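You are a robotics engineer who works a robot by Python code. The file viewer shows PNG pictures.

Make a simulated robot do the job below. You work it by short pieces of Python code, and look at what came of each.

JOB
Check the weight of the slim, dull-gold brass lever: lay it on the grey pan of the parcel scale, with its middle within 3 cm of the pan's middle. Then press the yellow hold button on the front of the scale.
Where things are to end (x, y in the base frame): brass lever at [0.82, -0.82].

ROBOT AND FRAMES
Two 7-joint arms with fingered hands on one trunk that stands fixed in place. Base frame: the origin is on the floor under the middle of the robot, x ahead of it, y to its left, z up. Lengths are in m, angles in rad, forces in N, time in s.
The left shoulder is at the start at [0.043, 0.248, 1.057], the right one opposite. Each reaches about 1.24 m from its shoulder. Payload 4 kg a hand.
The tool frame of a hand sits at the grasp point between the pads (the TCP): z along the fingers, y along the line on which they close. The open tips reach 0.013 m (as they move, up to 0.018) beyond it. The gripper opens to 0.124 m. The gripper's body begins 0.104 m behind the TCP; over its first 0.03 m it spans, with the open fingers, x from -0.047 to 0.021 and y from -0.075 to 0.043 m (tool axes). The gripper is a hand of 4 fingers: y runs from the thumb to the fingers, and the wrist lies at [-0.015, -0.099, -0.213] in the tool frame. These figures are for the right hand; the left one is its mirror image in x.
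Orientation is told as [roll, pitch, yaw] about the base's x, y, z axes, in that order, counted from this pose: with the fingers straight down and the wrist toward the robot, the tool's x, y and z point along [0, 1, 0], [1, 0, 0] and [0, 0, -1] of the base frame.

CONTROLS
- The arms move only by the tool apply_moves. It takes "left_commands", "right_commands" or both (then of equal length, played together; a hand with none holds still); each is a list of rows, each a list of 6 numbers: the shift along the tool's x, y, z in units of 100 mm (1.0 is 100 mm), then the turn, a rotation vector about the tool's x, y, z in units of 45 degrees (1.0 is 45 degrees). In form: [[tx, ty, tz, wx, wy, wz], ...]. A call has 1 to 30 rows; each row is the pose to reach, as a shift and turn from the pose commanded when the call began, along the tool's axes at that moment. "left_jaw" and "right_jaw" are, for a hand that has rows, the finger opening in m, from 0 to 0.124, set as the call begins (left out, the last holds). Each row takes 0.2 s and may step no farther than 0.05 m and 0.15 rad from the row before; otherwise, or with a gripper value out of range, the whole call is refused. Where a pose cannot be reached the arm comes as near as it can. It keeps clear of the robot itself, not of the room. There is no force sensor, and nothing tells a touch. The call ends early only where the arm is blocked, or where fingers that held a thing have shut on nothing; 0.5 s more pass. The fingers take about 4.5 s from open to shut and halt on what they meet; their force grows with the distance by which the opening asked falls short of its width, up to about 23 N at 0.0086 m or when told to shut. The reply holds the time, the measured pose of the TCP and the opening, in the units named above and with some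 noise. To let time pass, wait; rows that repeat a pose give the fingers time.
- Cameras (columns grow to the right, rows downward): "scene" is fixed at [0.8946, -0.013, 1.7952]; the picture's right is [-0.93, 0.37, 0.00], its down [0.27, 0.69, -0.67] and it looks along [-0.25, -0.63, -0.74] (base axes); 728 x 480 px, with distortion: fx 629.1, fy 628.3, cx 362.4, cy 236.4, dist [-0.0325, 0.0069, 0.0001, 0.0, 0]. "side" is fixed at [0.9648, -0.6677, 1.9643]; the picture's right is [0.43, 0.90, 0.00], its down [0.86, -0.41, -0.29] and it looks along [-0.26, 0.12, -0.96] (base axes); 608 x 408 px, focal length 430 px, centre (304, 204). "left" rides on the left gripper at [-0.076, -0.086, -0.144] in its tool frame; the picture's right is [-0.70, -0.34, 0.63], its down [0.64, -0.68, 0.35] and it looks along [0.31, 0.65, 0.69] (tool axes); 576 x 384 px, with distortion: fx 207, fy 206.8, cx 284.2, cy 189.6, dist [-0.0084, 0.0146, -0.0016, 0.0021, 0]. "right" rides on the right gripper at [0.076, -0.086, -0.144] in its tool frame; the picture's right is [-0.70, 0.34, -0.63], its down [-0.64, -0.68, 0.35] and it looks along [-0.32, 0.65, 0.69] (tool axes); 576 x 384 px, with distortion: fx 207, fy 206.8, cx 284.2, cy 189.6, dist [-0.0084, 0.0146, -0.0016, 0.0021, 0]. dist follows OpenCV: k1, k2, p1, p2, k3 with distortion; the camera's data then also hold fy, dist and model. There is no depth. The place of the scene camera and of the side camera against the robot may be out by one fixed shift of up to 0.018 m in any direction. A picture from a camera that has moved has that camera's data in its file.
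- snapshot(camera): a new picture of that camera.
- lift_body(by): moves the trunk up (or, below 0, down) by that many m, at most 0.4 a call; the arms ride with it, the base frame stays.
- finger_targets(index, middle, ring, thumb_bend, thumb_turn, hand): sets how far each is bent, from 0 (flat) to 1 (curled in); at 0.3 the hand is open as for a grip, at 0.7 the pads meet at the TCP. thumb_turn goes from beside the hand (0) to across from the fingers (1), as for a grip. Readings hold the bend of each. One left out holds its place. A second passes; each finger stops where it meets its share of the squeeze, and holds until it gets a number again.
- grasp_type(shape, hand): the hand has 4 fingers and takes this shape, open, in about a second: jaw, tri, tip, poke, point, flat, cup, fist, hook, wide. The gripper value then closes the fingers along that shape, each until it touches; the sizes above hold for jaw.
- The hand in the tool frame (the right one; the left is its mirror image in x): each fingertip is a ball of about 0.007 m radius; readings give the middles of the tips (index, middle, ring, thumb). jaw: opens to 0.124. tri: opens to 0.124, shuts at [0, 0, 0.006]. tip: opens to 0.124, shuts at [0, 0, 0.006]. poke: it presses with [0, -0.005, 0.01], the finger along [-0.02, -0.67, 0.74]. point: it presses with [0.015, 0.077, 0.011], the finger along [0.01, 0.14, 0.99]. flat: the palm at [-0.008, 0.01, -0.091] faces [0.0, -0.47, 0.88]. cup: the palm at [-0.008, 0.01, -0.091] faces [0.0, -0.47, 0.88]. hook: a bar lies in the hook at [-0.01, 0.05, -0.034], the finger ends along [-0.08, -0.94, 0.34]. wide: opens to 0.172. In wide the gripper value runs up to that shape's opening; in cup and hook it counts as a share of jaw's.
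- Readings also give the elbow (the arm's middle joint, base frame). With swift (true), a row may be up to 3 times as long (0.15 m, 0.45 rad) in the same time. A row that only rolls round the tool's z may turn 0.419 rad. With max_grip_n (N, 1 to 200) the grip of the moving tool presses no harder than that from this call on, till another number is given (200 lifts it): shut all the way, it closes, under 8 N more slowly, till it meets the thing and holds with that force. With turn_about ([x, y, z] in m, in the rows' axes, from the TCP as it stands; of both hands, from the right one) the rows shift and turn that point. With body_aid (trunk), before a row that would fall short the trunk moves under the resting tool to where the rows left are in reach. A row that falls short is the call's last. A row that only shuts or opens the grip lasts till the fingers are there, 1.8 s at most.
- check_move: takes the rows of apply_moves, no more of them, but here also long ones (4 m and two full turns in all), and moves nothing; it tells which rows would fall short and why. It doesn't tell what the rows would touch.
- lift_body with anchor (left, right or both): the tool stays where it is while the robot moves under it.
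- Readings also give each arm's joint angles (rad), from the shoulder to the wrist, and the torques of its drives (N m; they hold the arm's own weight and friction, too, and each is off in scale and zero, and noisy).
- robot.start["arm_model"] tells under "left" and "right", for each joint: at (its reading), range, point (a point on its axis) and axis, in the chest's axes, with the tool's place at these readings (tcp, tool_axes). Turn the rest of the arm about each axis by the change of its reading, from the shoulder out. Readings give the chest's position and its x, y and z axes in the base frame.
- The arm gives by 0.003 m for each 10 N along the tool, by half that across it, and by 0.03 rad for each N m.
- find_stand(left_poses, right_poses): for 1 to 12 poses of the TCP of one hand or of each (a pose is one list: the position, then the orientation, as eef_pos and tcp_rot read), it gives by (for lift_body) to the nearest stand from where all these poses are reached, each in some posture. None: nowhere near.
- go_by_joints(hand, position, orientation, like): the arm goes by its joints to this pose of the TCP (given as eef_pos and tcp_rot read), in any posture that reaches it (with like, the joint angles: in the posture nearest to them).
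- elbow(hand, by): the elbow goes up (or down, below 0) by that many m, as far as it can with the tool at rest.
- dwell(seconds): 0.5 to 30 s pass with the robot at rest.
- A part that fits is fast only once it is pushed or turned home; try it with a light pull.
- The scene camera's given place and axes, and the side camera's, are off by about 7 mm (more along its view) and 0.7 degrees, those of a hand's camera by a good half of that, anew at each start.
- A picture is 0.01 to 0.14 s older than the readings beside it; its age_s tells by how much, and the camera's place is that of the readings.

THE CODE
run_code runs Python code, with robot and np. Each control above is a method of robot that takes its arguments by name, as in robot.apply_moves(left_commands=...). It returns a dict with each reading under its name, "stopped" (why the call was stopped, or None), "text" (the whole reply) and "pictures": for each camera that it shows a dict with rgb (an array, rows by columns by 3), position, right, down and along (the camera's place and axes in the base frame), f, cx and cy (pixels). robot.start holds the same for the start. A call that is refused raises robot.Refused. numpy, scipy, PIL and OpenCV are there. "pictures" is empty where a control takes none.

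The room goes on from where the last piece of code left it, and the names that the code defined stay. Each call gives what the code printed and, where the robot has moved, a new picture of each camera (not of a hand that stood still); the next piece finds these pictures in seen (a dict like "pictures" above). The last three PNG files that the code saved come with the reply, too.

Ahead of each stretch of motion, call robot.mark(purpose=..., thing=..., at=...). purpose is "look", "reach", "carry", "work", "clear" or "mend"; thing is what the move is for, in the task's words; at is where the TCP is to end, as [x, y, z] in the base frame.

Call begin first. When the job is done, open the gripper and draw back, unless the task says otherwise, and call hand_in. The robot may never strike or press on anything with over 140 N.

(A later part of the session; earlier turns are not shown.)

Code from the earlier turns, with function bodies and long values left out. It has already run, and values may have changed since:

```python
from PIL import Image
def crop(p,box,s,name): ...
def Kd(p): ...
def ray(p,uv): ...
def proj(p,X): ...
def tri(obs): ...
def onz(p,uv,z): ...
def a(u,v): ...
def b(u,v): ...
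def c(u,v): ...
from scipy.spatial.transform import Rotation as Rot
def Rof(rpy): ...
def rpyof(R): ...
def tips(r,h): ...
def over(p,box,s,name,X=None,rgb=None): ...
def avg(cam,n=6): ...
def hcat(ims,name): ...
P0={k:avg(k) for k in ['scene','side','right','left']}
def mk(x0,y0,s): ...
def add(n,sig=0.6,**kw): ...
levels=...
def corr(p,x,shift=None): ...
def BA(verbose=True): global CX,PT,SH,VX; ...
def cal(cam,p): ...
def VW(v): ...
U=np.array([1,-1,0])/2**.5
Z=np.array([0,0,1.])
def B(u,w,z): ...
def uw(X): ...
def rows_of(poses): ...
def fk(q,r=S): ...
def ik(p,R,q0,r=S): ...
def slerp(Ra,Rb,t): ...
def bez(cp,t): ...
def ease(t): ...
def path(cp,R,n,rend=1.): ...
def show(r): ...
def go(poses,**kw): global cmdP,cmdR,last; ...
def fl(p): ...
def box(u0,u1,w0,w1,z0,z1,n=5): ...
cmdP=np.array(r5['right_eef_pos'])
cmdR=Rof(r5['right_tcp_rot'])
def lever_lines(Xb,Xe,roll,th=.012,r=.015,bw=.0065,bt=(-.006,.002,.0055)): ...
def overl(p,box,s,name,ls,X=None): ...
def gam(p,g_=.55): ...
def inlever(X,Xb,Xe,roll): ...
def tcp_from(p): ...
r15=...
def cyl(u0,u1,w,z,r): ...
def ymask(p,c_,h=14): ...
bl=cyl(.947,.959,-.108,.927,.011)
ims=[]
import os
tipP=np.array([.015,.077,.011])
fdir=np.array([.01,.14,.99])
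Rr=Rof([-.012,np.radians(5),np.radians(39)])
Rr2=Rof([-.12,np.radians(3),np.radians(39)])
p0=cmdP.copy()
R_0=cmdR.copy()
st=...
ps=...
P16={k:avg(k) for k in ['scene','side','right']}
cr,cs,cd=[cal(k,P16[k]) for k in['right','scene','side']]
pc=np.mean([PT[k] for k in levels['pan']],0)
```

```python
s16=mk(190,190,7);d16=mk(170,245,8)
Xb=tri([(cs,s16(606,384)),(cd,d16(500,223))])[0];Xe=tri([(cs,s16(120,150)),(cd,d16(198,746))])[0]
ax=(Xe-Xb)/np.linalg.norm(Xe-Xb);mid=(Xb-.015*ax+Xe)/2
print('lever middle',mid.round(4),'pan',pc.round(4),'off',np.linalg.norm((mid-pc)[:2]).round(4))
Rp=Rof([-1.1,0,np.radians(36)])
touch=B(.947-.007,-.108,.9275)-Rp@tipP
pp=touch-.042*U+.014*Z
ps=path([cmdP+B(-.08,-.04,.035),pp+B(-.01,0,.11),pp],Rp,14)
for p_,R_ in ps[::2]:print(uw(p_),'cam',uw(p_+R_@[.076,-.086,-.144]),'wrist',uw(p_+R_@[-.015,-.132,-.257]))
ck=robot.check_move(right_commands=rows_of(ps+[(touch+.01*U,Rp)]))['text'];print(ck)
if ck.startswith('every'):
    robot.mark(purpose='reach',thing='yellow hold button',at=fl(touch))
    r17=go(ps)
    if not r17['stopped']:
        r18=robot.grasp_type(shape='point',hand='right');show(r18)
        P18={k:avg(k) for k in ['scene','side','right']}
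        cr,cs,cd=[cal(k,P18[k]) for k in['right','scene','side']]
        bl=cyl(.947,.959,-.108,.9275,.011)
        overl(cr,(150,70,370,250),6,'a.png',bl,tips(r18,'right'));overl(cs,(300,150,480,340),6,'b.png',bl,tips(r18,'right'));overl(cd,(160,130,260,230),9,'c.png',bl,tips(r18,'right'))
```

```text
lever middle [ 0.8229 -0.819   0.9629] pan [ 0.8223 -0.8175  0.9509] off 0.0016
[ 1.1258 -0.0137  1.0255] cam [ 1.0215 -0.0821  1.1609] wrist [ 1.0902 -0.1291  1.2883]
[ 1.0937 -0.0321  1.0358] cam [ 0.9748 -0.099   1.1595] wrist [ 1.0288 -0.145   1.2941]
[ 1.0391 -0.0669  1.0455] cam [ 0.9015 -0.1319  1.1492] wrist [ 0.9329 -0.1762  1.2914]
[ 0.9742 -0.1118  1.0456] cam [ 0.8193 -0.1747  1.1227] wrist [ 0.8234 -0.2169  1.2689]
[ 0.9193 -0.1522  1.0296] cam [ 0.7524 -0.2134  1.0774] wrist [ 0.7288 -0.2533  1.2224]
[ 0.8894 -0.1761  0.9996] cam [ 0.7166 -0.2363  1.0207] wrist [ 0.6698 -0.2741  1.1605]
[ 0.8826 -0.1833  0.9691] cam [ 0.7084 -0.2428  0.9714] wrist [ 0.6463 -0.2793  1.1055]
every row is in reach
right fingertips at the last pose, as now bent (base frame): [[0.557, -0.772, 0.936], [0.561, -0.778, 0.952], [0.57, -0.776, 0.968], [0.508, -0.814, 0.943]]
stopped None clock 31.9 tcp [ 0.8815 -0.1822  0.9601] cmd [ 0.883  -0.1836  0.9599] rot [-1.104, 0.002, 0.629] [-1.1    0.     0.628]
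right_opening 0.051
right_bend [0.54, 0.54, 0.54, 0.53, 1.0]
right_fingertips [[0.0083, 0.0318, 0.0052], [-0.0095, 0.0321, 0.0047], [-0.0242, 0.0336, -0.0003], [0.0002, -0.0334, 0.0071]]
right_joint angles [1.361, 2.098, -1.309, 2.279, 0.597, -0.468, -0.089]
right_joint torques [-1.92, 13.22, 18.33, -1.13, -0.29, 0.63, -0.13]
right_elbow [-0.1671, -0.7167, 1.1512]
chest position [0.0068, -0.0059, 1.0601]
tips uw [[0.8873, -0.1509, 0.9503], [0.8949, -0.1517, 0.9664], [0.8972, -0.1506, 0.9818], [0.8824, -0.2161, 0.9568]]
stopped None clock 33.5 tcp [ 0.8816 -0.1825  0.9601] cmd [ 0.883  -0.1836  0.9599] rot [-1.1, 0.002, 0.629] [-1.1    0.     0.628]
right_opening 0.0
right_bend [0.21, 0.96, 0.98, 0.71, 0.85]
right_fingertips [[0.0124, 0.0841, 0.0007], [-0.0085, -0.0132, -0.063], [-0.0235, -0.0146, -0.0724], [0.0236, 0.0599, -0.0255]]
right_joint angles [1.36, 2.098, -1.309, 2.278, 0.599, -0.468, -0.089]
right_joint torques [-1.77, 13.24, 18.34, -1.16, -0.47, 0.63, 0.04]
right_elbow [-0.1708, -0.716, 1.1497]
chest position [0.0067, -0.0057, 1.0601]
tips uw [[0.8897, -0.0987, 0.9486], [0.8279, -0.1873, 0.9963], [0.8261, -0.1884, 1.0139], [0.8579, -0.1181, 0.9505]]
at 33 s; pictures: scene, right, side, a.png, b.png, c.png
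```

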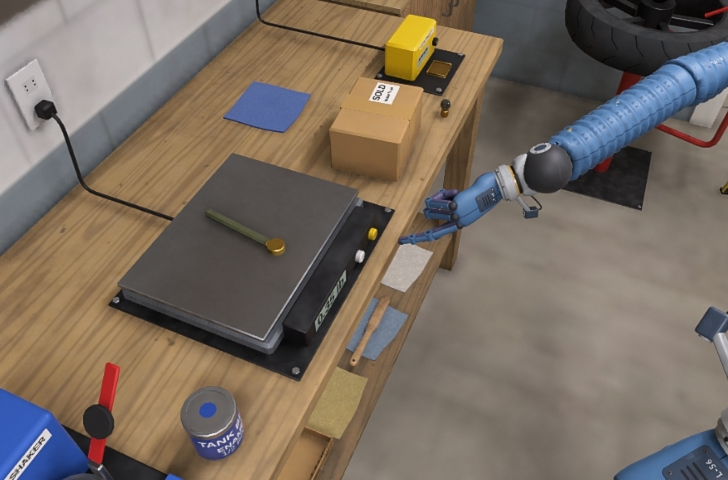

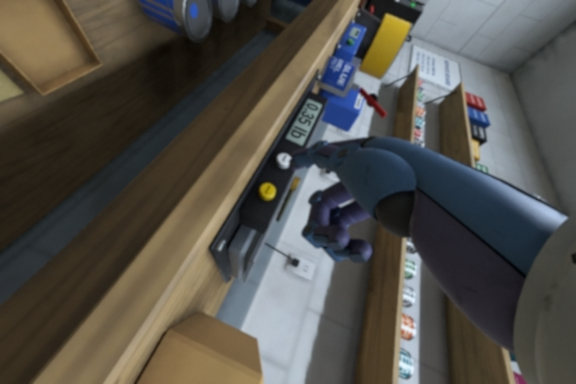

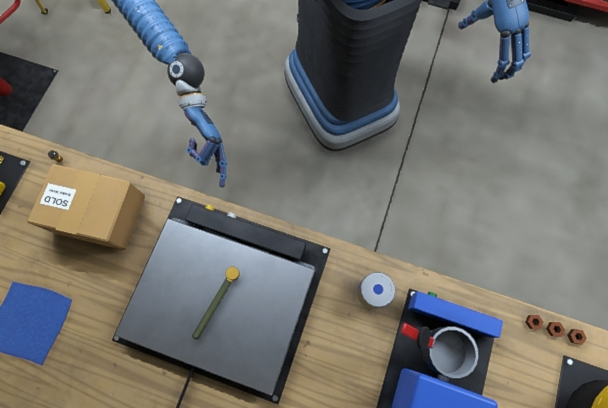

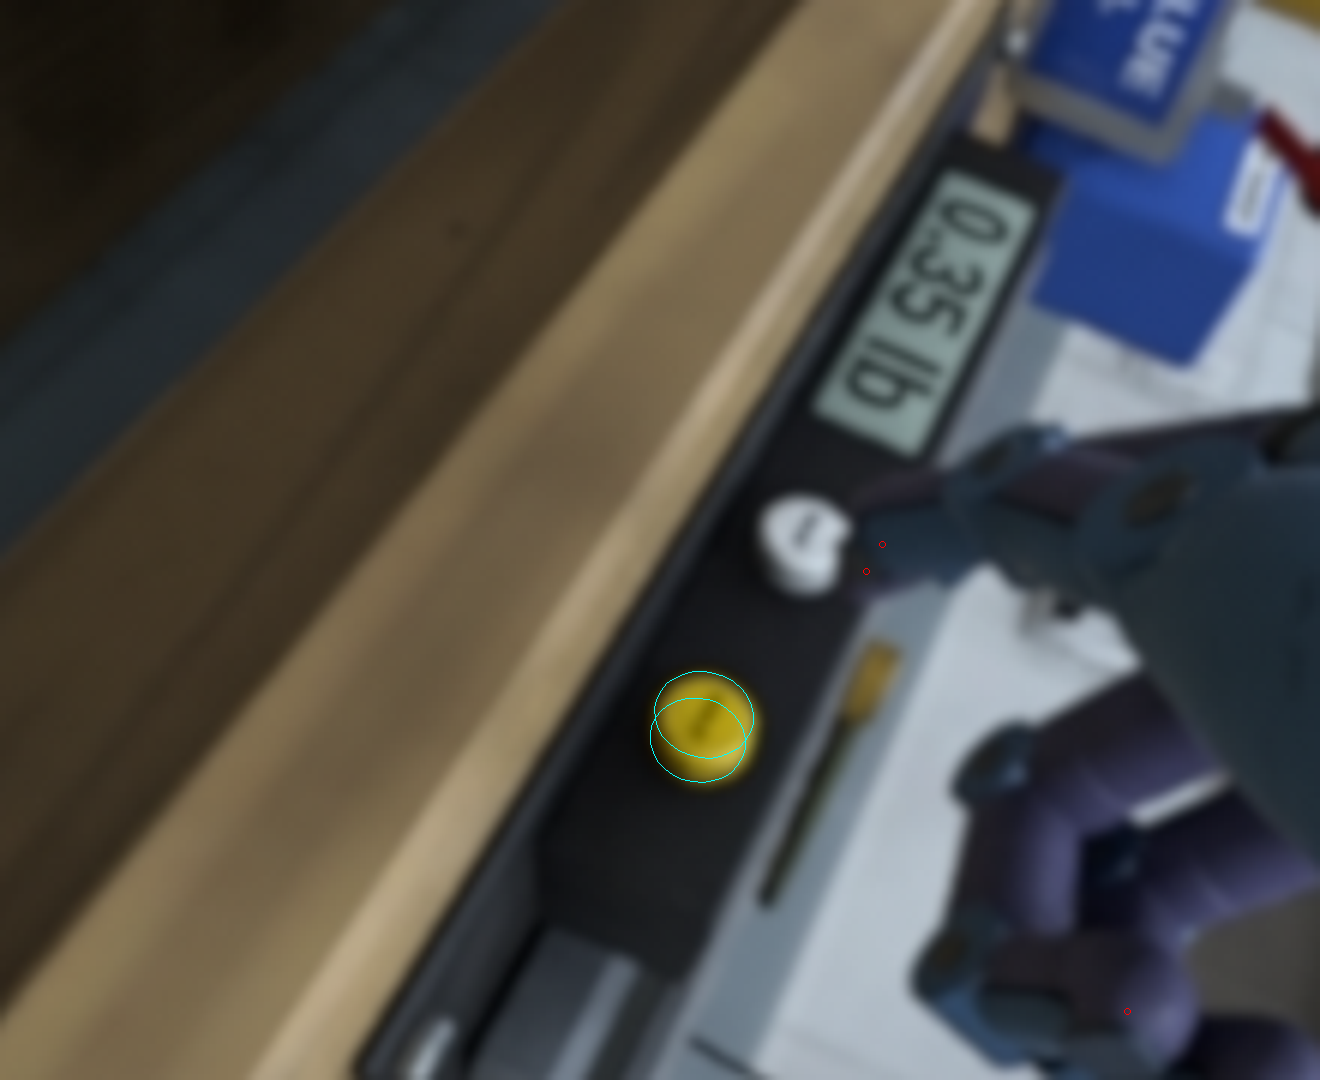

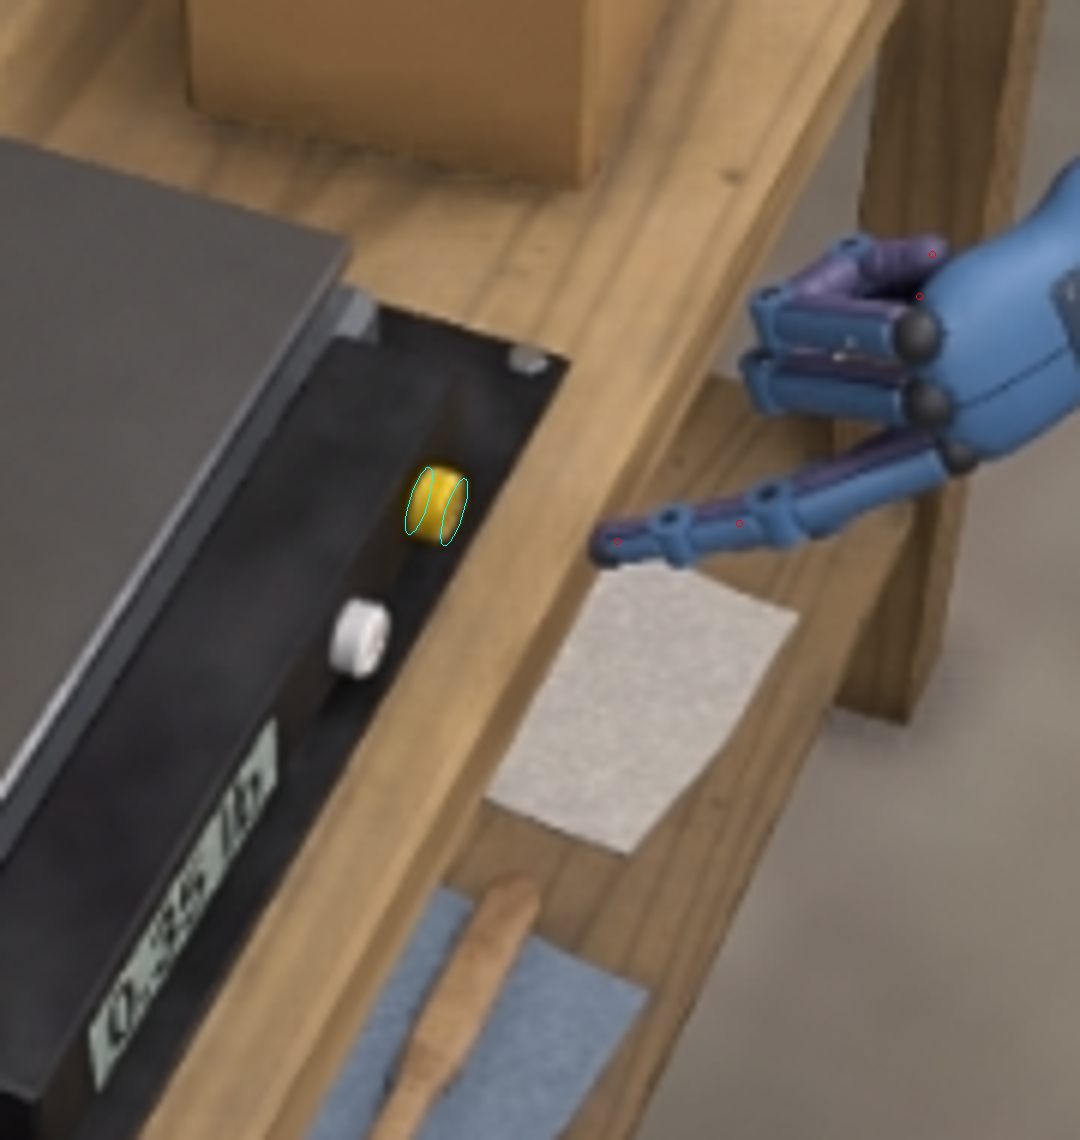

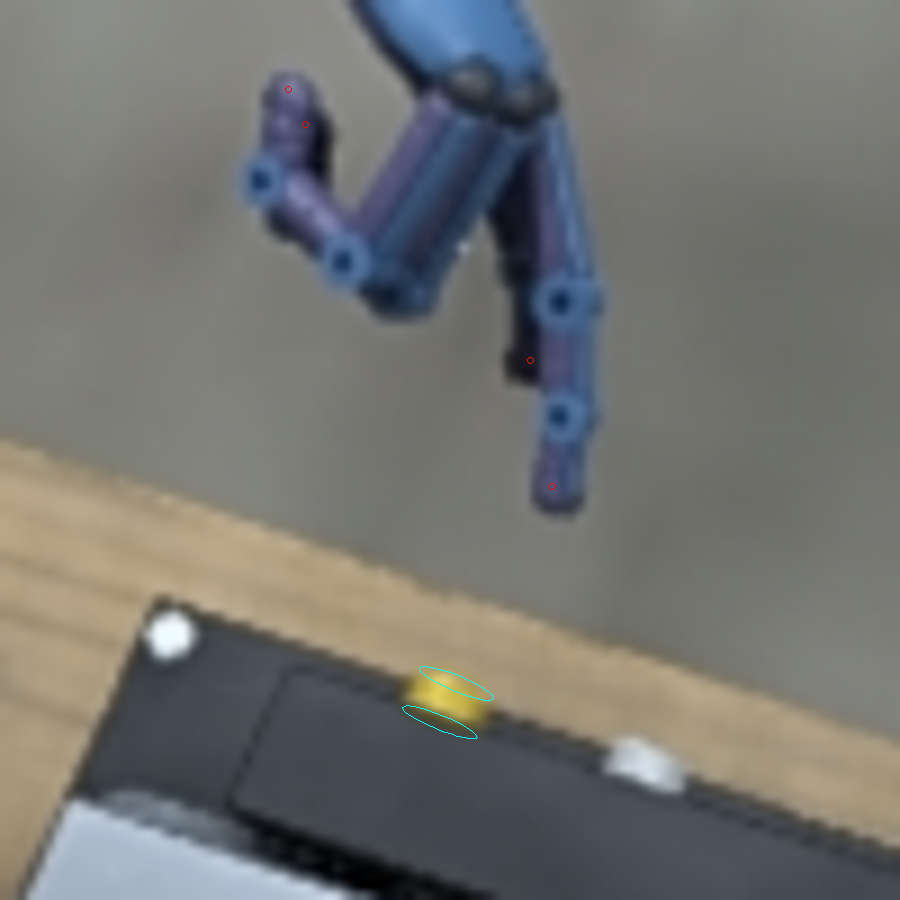

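```python
tipM=np.array(r18['right_fingertips'][0])
Rp2=Rof([-1.15,0,np.radians(25)])
touch=B(.940,-.1085,.9285)-Rp2@tipM
ps=path([touch-.028*U+.002*Z,touch-.016*U,touch-.004*U],Rp2,6,.85)[:-1]+[(touch+d*U,Rp2) for d in(-.002,.002,.005,.007)]
print(uw([p+R@tipM for p,R in ps]))
ck=robot.check_move(right_commands=rows_of(ps))['text'];print(ck)
if ck.startswith('every'):
    robot.mark(purpose='work',thing='yellow hold button',at=fl(ps[-1][0]))
    r19=go(ps)
    P19={k:avg(k) for k in ['scene','side','right']}
    cr,cs,cd=[cal(k,P19[k]) for k in['right','scene','side']]
    overl(dict(cr,rgb=gam(cr,.7)),(210,30,390,210),6,'a.png',bl,tips(r19,'right'))
    hcat([over(P18['scene'],(350,210,400,270),13,None,rgb=gam(P18['scene'],.7)),over(cs,(350,210,400,270),13,None,tips(r19,'right'),rgb=gam(cs,.7))],'b.png')
    hcat([over(P18['side'],(190,180,240,225),13,None,rgb=gam(P18['side'],.7)),over(cd,(190,180,240,225),13,None,tips(r19,'right'),rgb=gam(cd,.7))],'c.png')
```

```text
[[ 0.8948 -0.1014  0.9437]
 [ 0.9023 -0.1039  0.9369]
 [ 0.9128 -0.1062  0.9317]
 [ 0.9239 -0.1077  0.9292]
 [ 0.9324 -0.1085  0.9286]
 [ 0.938  -0.1085  0.9285]
 [ 0.942  -0.1085  0.9285]
 [ 0.945  -0.1085  0.9285]
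 [ 0.947  -0.1085  0.9285]]
every row is in reach
right fingertips at the last pose, as now bent (base frame): [[0.592, -0.746, 0.929], [0.483, -0.742, 0.974], [0.481, -0.739, 0.992], [0.557, -0.73, 0.93]]
stopped None clock 35.6 tcp [ 0.9188 -0.1887  0.94  ] cmd [ 0.9224 -0.189   0.9401] rot [-1.146, 0.0, 0.443] [-1.15   0.     0.436]
right_opening 0.1161
right_bend [0.25, 1.0, 1.0, 1.0, 0.89]
right_fingertips [[0.015, 0.0761, 0.0052], [-0.0087, -0.0124, -0.0701], [-0.0239, -0.013, -0.0759], [0.0189, 0.0489, -0.03]]
right_joint angles [1.464, 1.984, -1.412, 2.238, 0.389, -0.703, 0.072]
right_joint torques [1.75, 11.15, 18.71, -1.85, -0.83, 0.11, 0.13]
right_elbow [-0.1273, -0.7419, 1.1107]
chest position [0.0069, -0.0057, 1.0601]
tips uw [[0.943, -0.1165, 0.9242], [0.8579, -0.1801, 0.9768], [0.8586, -0.181, 0.9931], [0.9021, -0.1308, 0.9351]]
at 36 s; pictures: scene, right, side, a.png, b.png, c.png
```

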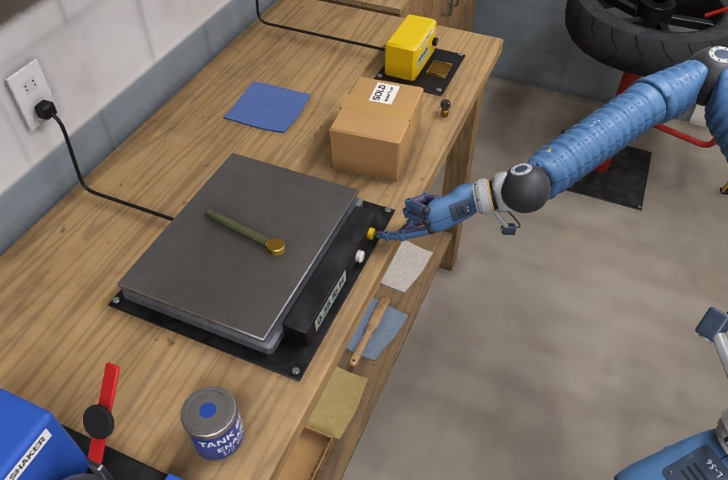

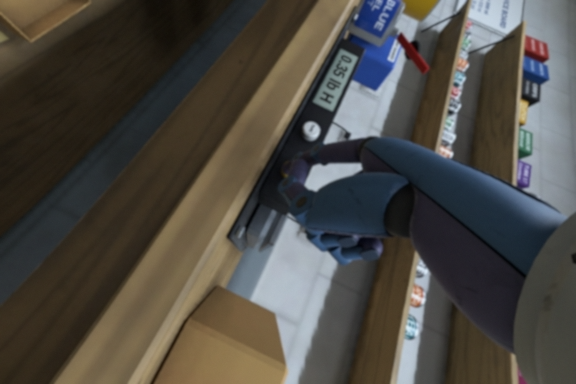

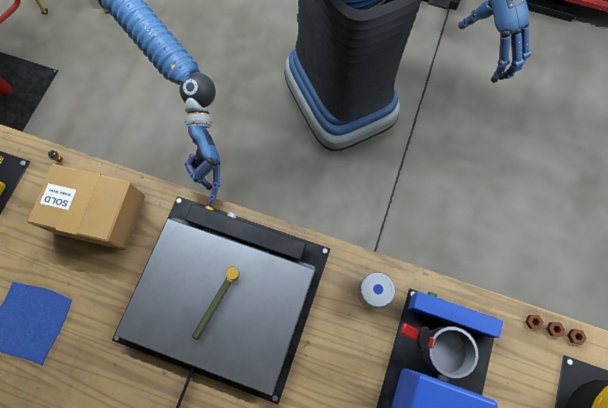

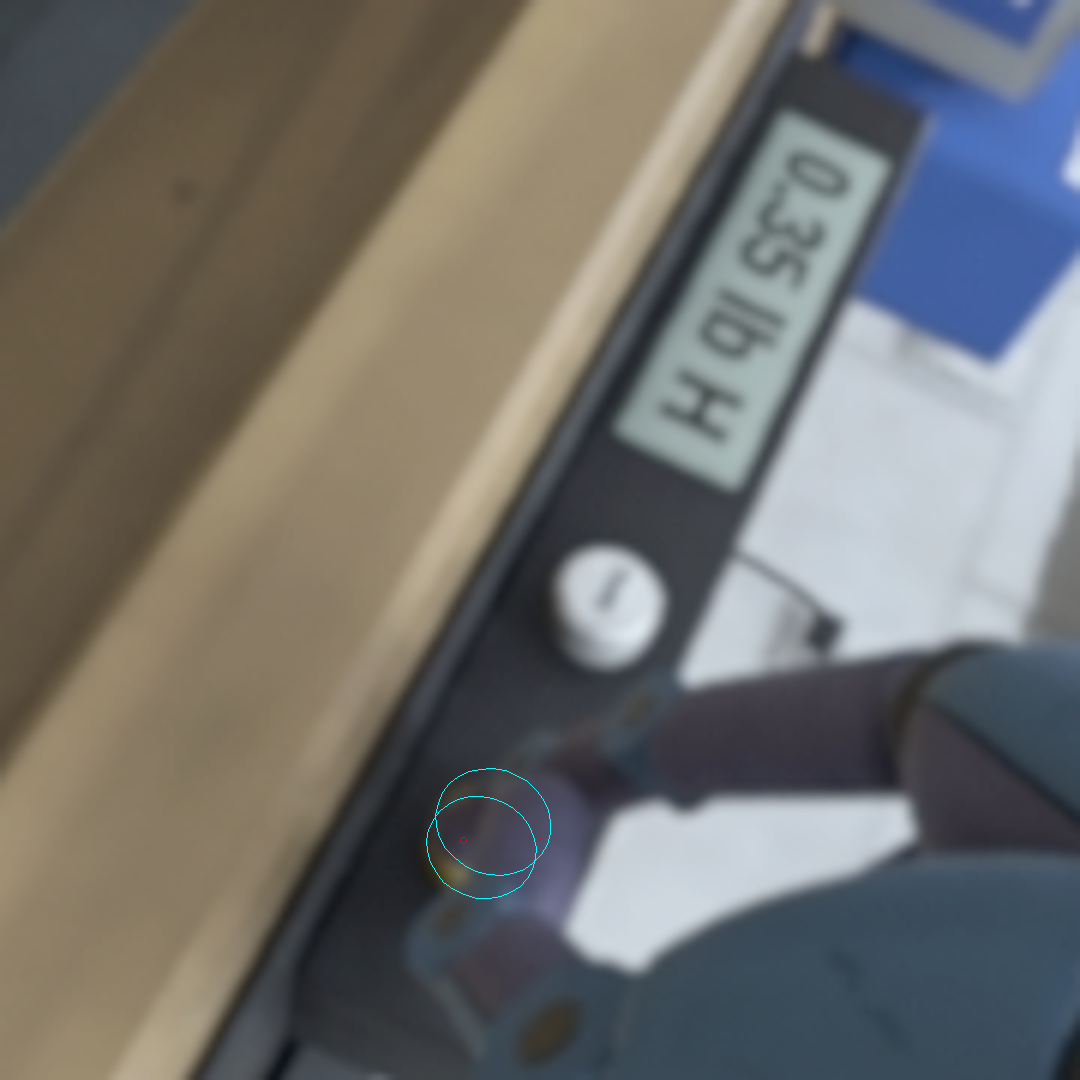

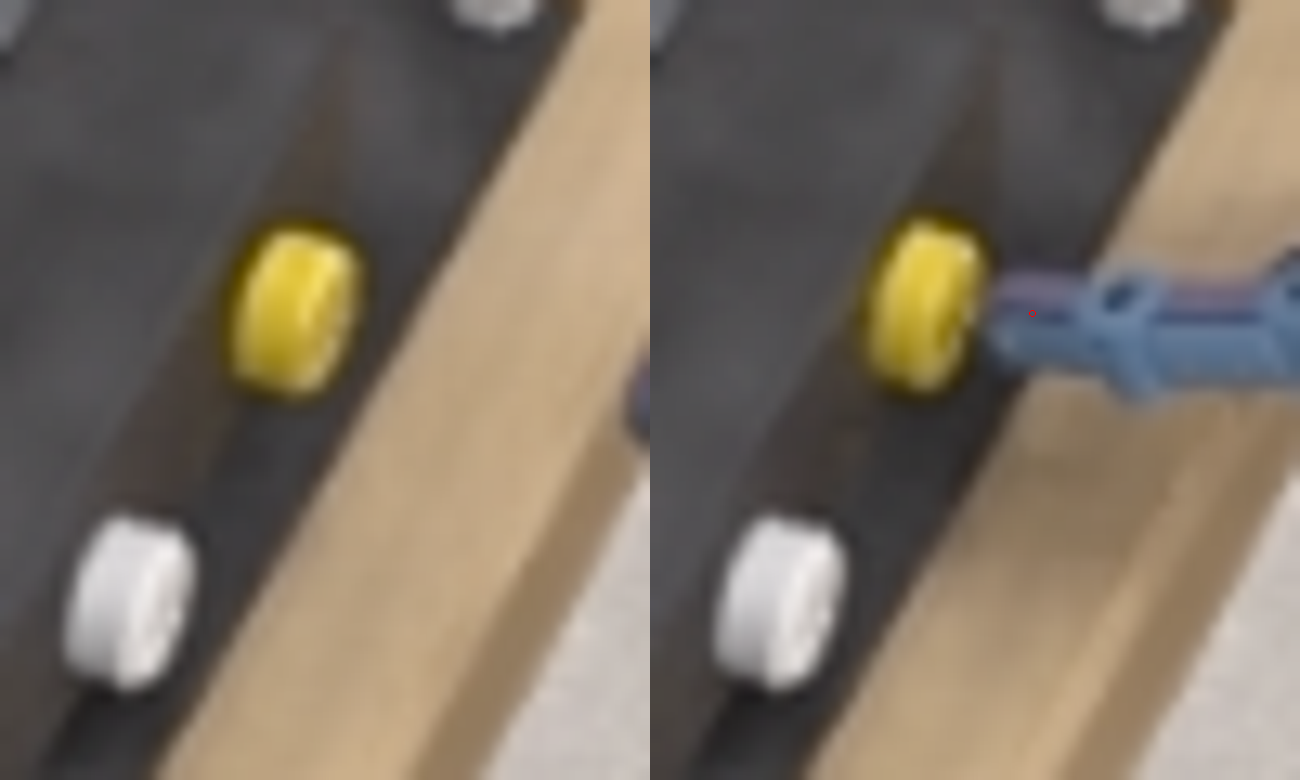

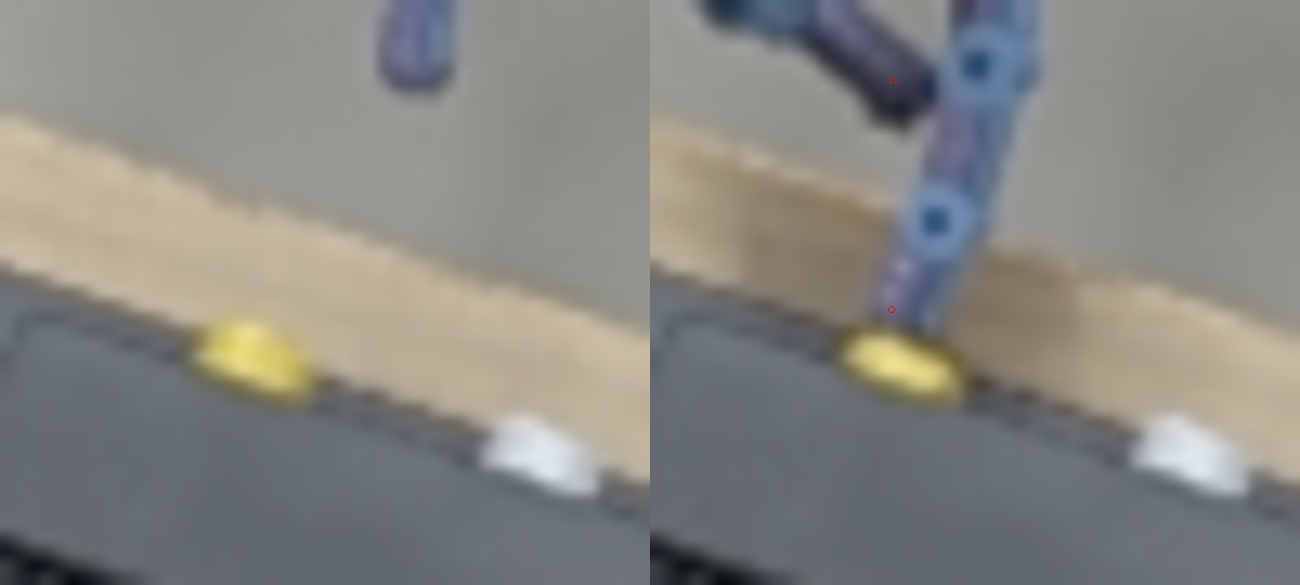

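```python
Re=Rof([-.95,0,np.radians(25)])
pe=cmdP+B(-.11,0,.08)
ps=path([cmdP-.05*U,cmdP+B(-.09,0,.02),pe],Re,7)
ck=robot.check_move(right_commands=rows_of(ps))['text'];print(ck)
if ck.startswith('every'):
    robot.mark(purpose='clear',thing='yellow hold button',at=fl(pe))
    r20=go(ps)
    if not r20['stopped']:
        r21=robot.grasp_type(shape='jaw',hand='right');show(r21)
    P21={k:avg(k) for k in ['scene','side','right']}
    over(P21['right'],(130,20,350,240),5,'a.png',rgb=gam(P21['right'],.7))
    hcat([Image.fromarray(P21['side']['rgb']),Image.fromarray(np.clip(3*np.abs(P21['side']['rgb'].astype(int)-P0['side']['rgb']),0,255).astype(np.uint8))],'b.png')
    hcat([Image.fromarray(P21['scene']['rgb']),Image.fromarray(np.clip(3*np.abs(P21['scene']['rgb'].astype(int)-P0['scene']['rgb']),0,255).astype(np.uint8))],'c.png')
```

```text
every row is in reach
right fingertips at the last pose, as now bent (base frame): [[0.507, -0.67, 1.005], [0.407, -0.665, 1.068], [0.408, -0.669, 1.084], [0.468, -0.654, 1.021]]
stopped None clock 37.5 tcp [ 0.8117 -0.1897  1.0208] cmd [ 0.8124 -0.189   1.0201] rot [-0.945, 0.001, 0.439] [-0.95   0.     0.436]
right_opening 0.1161
right_bend [0.25, 1.0, 1.0, 1.0, 0.89]
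right_fingertips [[0.0143, 0.0759, 0.0036], [-0.0087, -0.0124, -0.0701], [-0.0239, -0.013, -0.0759], [0.0189, 0.0489, -0.03]]
right_joint angles [1.405, 2.142, -1.107, 2.4, 0.948, -0.812, -0.112]
right_joint torques [-3.74, 10.93, 16.5, -2.62, -0.68, 0.78, 0.09]
right_elbow [-0.1931, -0.7023, 1.1518]
chest position [0.0066, -0.0038, 1.0608]
tips uw [[0.8323, -0.1165, 1.007], [0.7588, -0.1838, 1.0689], [0.7626, -0.1858, 1.0846], [0.795, -0.1317, 1.023]]
stopped None clock 38.4 tcp [ 0.8118 -0.1895  1.0208] cmd [ 0.8124 -0.189   1.0201] rot [-0.945, 0.001, 0.439] [-0.95   0.     0.436]
right_opening 0.1119
right_bend [0.3, 0.37, 0.34, 0.34, 0.98]
right_fingertips [[0.0081, 0.069, 0.0058], [-0.0089, 0.0572, 0.0047], [-0.026, 0.0637, 0.0019], [0.0007, -0.0617, 0.0046]]
right_joint angles [1.405, 2.142, -1.107, 2.4, 0.946, -0.813, -0.112]
right_joint torques [-4.31, 11.82, 16.66, -2.65, -0.74, 0.81, 0.16]
right_elbow [-0.1931, -0.7023, 1.1518]
chest position [0.0067, -0.0039, 1.0609]
tips uw [[0.8351, -0.1246, 1.0108], [0.8397, -0.1388, 1.0252], [0.8492, -0.1353, 1.0407], [0.7939, -0.2487, 1.0176]]
at 38 s; pictures: scene, right, side, a.png, b.png, c.png
```

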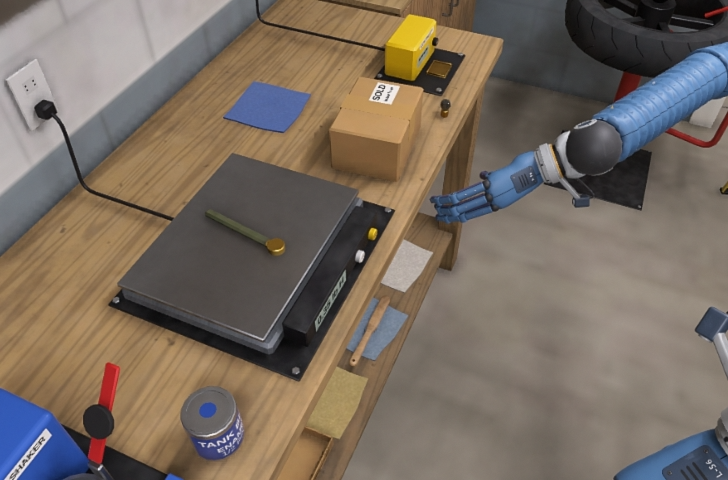

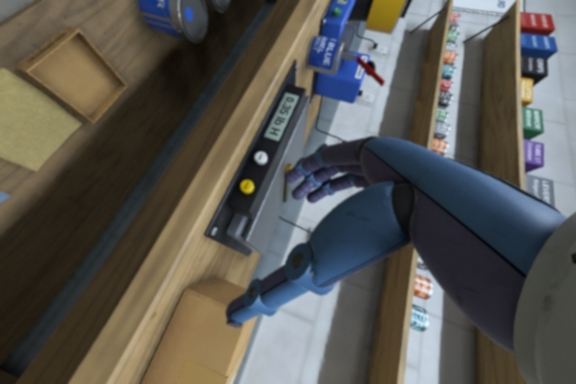

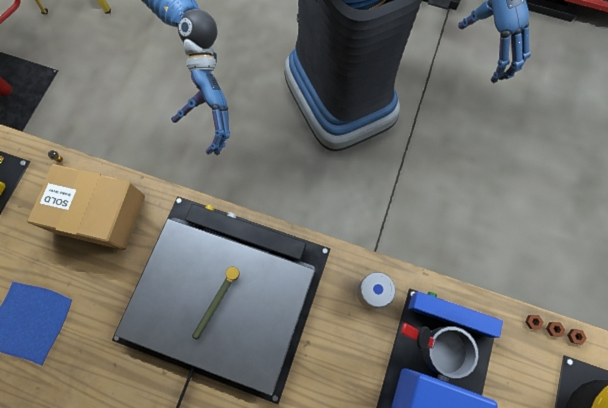

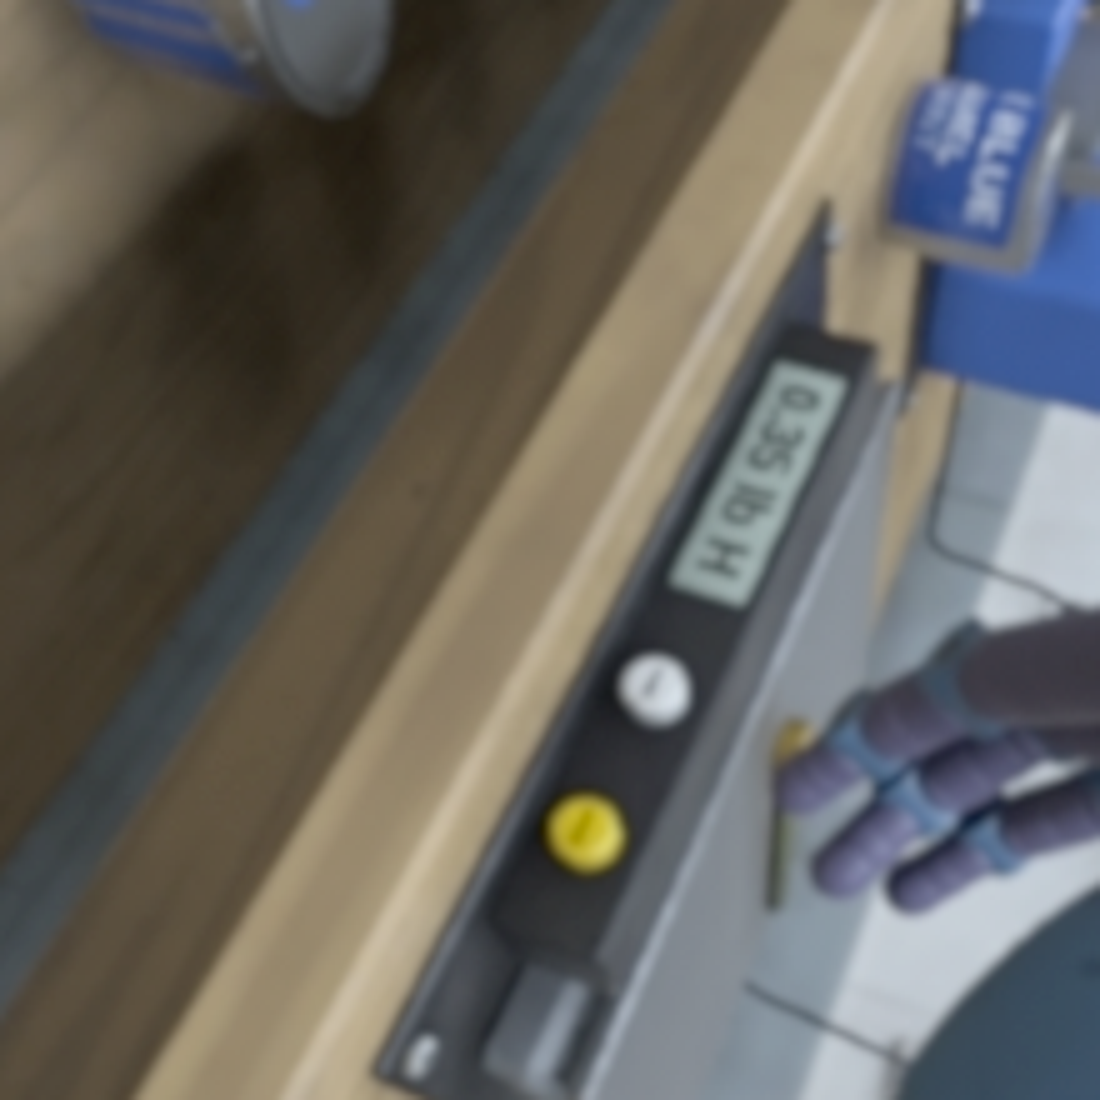

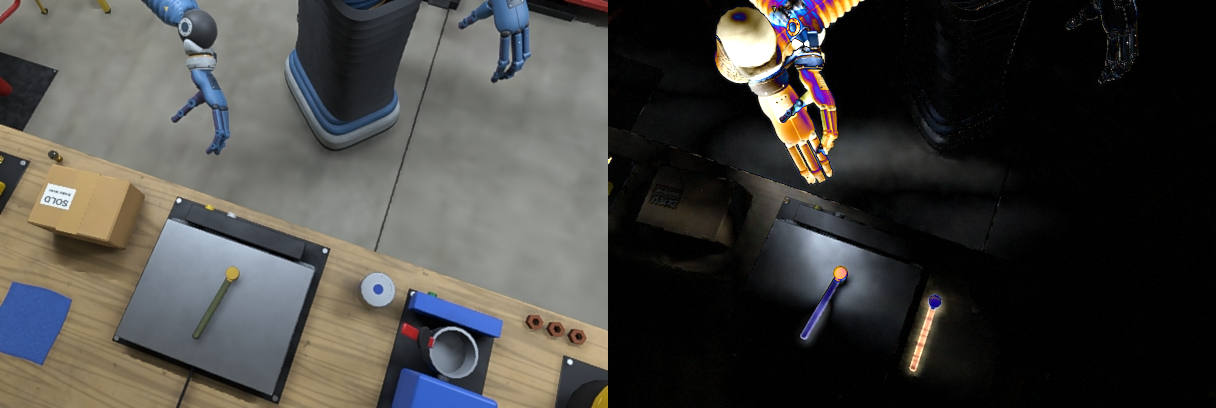

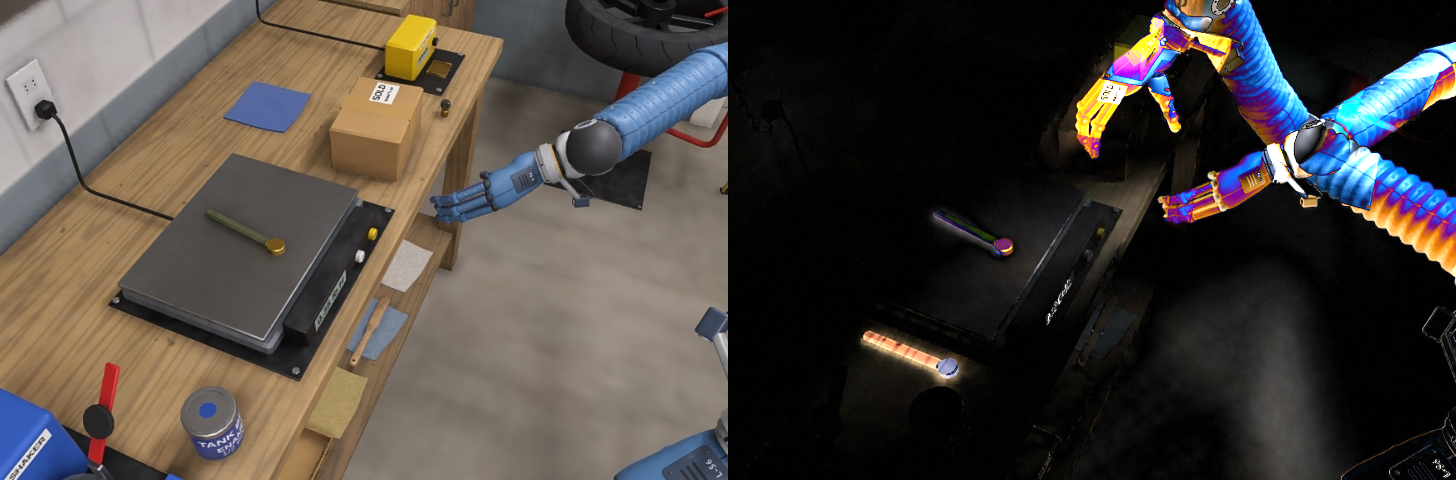

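Request:
hand_in()

```text
Handed in.
```

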